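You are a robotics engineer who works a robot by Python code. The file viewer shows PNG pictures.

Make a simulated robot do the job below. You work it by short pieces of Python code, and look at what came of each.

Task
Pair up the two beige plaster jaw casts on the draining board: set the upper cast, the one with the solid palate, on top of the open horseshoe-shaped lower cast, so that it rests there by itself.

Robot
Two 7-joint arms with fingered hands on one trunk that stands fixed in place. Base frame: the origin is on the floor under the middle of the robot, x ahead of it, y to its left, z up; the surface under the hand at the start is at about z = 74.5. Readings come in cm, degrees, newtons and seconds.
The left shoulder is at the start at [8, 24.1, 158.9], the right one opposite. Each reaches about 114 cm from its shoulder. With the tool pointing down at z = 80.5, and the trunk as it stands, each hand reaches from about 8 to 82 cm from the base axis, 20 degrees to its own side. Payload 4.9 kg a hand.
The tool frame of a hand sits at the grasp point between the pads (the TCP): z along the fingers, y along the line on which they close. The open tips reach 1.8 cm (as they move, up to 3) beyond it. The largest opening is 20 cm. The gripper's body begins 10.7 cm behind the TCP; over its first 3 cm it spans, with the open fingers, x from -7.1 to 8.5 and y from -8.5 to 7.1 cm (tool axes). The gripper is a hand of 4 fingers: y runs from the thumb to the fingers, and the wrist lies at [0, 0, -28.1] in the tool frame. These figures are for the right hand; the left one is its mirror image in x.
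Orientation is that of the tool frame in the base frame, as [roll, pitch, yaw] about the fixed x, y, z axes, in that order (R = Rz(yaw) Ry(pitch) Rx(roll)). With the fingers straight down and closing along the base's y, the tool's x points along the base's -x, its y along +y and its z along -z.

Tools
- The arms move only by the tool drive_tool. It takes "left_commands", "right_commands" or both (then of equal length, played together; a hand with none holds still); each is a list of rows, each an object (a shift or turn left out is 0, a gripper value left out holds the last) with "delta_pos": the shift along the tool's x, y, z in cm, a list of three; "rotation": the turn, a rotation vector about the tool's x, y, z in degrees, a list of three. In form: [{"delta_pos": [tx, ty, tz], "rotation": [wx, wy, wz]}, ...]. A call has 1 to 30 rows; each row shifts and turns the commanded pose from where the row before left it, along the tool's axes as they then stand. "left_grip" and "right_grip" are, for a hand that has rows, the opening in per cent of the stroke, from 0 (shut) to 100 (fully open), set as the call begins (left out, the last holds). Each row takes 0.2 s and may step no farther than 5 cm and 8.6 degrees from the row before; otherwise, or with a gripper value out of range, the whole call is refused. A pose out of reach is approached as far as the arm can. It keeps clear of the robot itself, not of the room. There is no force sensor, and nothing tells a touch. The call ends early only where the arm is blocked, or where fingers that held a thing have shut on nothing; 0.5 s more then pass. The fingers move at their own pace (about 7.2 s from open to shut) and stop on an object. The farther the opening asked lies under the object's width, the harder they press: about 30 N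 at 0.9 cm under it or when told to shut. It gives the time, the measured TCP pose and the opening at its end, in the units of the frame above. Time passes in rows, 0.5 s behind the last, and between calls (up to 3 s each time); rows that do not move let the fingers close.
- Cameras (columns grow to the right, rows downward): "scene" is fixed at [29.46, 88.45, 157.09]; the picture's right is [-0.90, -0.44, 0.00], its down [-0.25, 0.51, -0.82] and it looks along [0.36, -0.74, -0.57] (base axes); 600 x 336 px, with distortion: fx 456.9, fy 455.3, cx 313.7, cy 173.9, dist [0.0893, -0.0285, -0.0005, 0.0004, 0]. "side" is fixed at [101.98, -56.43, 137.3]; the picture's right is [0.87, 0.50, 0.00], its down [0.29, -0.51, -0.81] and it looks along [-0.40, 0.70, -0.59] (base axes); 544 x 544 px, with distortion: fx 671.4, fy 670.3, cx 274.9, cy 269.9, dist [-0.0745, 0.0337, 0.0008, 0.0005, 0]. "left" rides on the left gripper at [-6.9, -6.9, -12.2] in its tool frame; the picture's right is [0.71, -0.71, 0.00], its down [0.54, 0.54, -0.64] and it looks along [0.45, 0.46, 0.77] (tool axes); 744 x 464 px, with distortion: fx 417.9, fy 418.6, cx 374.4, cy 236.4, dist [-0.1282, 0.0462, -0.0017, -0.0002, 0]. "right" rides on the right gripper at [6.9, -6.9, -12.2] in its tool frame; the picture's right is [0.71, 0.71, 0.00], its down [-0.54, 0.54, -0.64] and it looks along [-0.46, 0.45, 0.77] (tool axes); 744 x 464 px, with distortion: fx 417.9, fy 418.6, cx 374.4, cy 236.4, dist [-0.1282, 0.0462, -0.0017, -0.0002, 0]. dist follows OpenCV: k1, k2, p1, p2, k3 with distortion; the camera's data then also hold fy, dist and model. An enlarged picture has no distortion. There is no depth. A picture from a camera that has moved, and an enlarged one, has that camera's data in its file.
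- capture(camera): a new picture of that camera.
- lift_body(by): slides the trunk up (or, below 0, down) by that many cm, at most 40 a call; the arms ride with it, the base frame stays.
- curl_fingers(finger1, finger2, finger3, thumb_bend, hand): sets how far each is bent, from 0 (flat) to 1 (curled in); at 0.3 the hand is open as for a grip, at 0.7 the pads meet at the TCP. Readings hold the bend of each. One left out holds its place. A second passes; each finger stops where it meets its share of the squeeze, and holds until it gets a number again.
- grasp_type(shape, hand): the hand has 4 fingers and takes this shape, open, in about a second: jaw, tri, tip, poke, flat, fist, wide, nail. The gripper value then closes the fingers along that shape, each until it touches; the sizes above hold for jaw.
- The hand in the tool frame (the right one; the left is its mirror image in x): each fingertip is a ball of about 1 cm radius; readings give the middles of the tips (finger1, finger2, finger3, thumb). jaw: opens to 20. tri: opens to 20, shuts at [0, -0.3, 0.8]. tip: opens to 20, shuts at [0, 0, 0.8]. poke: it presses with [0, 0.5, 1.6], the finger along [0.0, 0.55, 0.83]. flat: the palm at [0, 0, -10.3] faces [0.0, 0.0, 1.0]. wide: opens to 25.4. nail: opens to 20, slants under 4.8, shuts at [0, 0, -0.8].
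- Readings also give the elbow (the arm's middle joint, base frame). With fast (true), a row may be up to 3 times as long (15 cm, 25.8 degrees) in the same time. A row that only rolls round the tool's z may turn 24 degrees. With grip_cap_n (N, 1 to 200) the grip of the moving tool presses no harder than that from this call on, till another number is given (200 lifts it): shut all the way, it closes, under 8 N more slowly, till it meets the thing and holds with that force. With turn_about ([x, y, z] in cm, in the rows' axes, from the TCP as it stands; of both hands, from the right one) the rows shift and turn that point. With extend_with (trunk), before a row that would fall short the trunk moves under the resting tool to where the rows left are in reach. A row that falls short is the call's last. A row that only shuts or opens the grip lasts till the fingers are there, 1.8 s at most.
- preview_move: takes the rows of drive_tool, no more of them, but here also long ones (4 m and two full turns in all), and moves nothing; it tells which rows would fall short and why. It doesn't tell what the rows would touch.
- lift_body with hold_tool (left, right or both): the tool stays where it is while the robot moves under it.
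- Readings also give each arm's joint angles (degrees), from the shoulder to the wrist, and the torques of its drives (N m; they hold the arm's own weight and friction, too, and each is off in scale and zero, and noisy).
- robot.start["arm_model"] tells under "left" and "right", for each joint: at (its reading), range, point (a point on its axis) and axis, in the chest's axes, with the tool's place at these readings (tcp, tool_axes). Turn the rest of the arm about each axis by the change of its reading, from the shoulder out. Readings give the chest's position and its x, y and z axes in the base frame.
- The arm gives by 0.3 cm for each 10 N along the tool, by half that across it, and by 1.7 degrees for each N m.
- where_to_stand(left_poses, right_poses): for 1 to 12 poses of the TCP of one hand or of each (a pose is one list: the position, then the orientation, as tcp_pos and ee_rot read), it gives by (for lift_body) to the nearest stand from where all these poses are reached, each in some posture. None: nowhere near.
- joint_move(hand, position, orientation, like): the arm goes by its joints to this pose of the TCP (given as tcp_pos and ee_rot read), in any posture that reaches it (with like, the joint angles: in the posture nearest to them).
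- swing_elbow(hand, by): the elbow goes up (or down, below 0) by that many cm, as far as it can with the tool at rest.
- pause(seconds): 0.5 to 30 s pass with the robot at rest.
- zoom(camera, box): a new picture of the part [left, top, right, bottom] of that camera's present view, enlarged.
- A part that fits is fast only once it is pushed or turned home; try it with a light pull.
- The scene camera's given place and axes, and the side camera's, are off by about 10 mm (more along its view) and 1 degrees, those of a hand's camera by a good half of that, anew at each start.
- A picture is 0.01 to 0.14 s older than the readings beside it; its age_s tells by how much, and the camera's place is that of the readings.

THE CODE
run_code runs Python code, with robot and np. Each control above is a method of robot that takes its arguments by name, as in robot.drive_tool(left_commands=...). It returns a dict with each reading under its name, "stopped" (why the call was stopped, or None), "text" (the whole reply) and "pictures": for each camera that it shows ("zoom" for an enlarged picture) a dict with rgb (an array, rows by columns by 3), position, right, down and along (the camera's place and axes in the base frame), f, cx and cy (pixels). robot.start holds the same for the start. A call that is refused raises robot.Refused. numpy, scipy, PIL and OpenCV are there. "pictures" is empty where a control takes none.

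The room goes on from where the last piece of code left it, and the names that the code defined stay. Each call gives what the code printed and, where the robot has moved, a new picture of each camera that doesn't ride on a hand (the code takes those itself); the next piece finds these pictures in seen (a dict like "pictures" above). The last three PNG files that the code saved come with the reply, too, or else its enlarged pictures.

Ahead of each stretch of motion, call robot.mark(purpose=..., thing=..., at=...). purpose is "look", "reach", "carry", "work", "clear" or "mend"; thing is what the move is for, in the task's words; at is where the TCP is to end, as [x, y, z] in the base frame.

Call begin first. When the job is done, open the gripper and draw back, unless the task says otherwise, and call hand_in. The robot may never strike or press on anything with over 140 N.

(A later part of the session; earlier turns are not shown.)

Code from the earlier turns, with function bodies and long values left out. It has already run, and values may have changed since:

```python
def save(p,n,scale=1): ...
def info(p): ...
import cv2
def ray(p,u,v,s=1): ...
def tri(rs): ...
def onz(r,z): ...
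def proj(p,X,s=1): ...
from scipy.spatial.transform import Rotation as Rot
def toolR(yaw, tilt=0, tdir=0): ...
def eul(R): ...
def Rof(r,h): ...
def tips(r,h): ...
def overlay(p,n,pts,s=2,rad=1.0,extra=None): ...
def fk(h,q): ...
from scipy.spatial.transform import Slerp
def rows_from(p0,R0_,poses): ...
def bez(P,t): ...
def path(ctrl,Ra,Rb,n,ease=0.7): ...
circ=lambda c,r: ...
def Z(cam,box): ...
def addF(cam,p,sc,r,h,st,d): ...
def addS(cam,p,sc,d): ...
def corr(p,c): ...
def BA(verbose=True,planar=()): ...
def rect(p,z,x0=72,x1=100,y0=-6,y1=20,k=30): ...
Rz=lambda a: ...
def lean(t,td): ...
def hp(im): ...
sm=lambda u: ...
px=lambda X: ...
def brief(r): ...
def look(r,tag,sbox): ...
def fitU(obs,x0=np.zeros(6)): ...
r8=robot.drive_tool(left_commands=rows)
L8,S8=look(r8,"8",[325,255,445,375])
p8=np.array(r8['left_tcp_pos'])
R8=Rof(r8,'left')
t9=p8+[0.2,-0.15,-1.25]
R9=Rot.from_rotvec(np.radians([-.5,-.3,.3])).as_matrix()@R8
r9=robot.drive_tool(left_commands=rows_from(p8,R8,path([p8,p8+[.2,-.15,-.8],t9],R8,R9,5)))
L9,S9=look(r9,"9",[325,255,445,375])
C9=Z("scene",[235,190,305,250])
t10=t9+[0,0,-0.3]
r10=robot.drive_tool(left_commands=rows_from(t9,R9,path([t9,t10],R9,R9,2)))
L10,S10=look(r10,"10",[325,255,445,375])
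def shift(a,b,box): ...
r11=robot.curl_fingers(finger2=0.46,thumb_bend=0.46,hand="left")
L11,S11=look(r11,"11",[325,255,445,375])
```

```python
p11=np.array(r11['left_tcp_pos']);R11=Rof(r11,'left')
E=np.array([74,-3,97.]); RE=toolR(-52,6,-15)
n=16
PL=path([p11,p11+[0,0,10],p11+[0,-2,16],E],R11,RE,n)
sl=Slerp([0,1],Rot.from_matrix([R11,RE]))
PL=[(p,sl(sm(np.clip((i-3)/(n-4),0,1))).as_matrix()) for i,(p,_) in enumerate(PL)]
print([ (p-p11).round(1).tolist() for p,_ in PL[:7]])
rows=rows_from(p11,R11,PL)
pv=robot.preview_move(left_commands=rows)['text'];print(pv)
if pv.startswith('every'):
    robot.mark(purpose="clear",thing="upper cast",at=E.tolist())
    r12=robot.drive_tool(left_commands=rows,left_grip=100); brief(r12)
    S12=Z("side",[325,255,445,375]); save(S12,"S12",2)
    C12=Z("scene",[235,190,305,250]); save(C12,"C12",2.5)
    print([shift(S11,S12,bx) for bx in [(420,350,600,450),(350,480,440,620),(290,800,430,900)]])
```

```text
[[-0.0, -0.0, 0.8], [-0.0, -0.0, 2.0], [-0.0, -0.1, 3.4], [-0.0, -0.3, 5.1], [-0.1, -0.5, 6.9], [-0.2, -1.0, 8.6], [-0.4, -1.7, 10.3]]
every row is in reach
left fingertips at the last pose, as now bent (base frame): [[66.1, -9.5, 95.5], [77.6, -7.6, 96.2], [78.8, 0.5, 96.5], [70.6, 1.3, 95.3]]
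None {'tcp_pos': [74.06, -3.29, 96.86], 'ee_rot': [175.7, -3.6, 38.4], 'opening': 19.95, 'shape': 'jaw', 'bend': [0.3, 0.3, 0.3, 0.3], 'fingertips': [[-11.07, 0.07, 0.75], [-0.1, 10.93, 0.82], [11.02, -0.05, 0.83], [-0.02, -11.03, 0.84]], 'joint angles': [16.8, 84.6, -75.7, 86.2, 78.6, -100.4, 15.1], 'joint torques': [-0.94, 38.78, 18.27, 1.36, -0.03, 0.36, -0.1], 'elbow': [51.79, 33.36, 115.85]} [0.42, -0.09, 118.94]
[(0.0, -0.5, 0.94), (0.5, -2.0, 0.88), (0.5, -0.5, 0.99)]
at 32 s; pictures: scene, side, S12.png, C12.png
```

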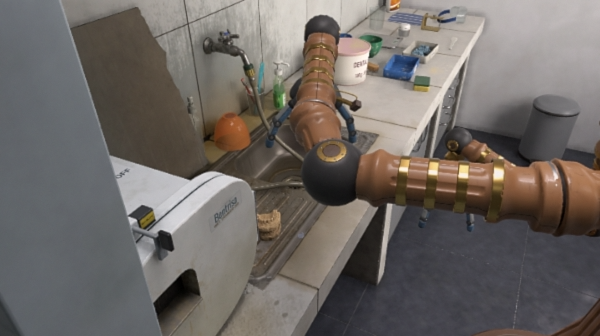

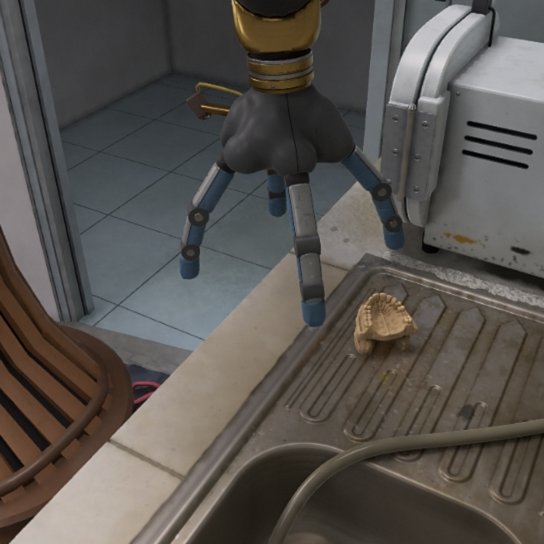

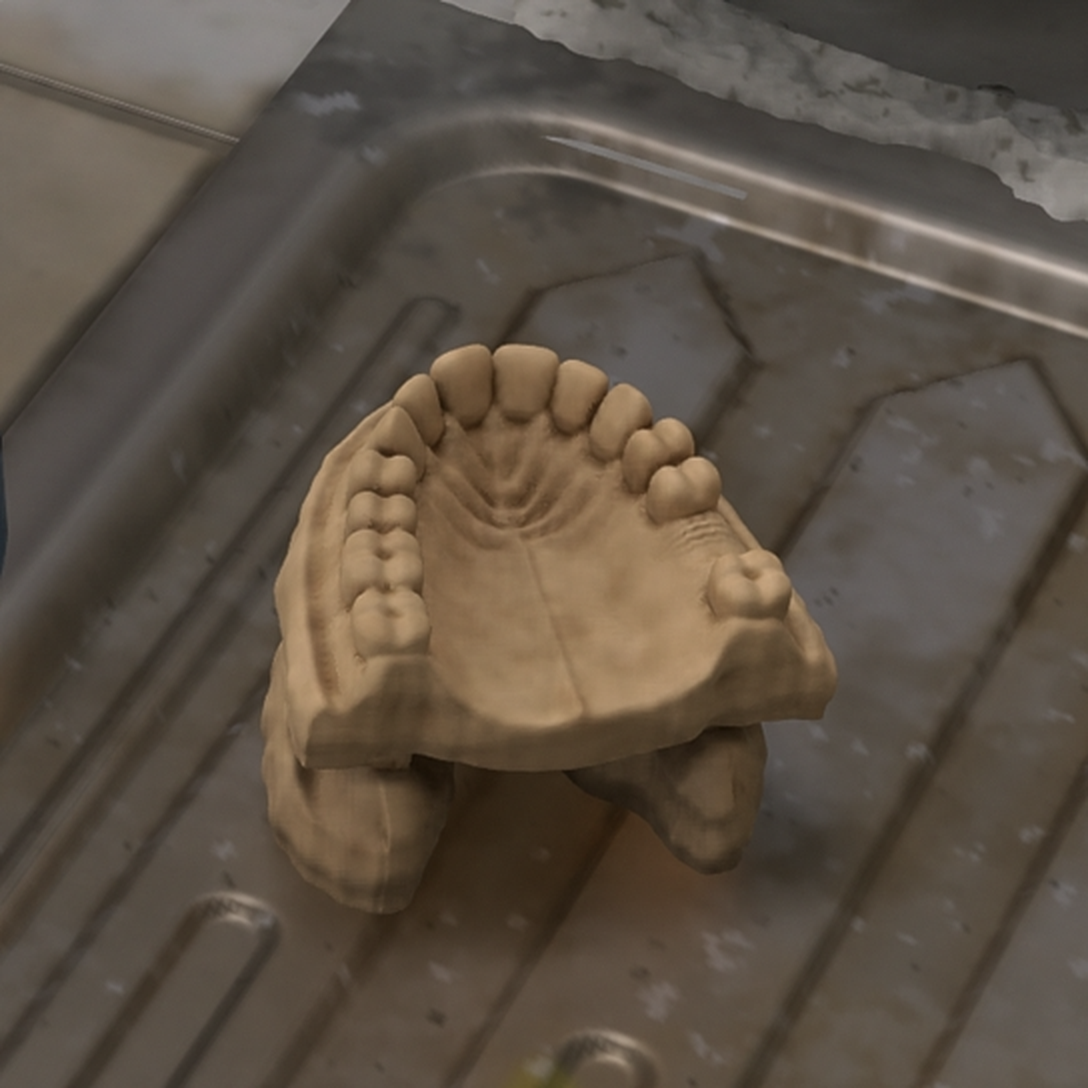

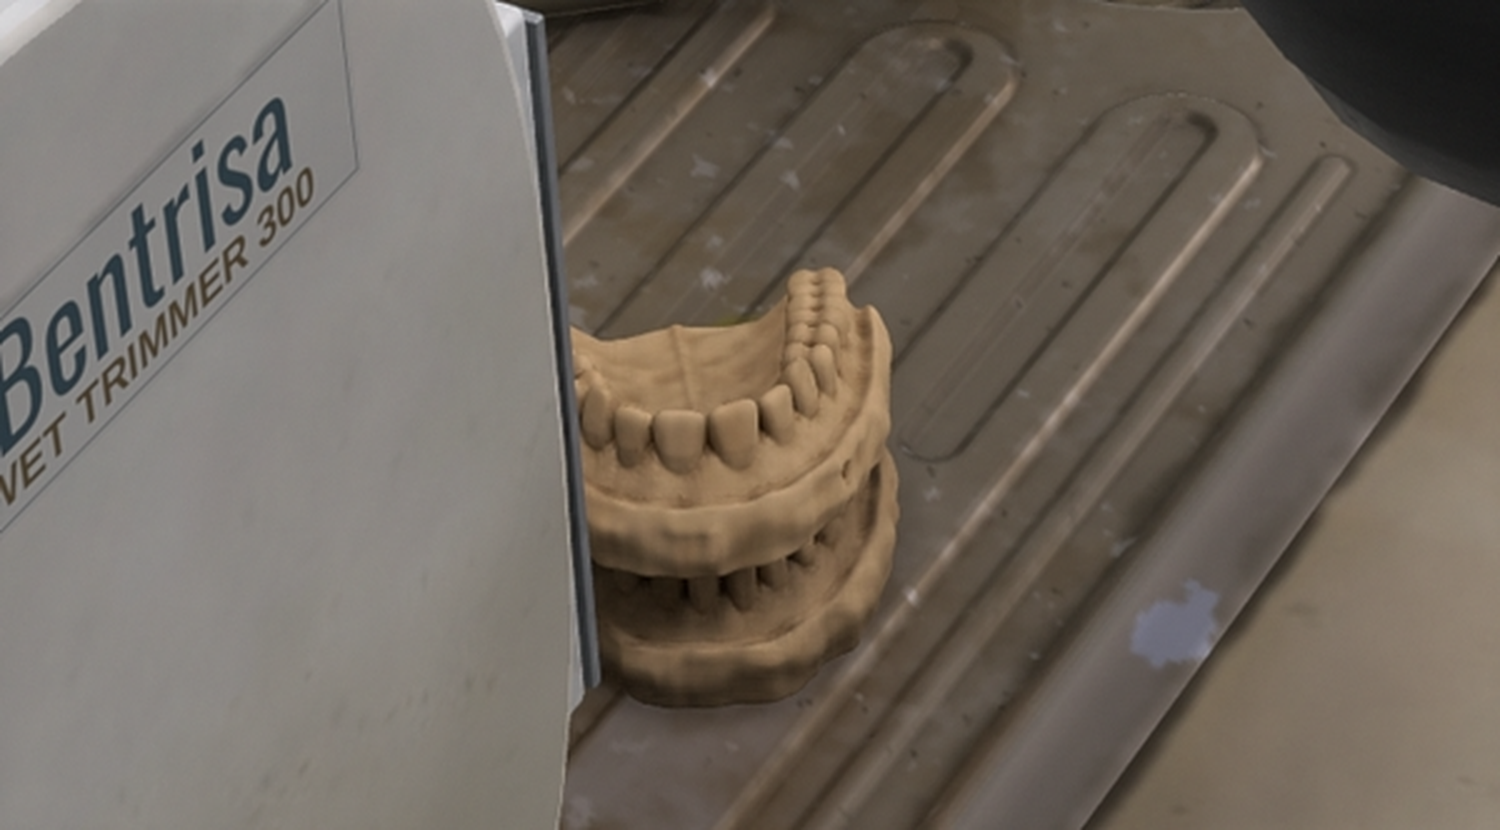

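Request:
hand_in()

```text
Handed in.
```

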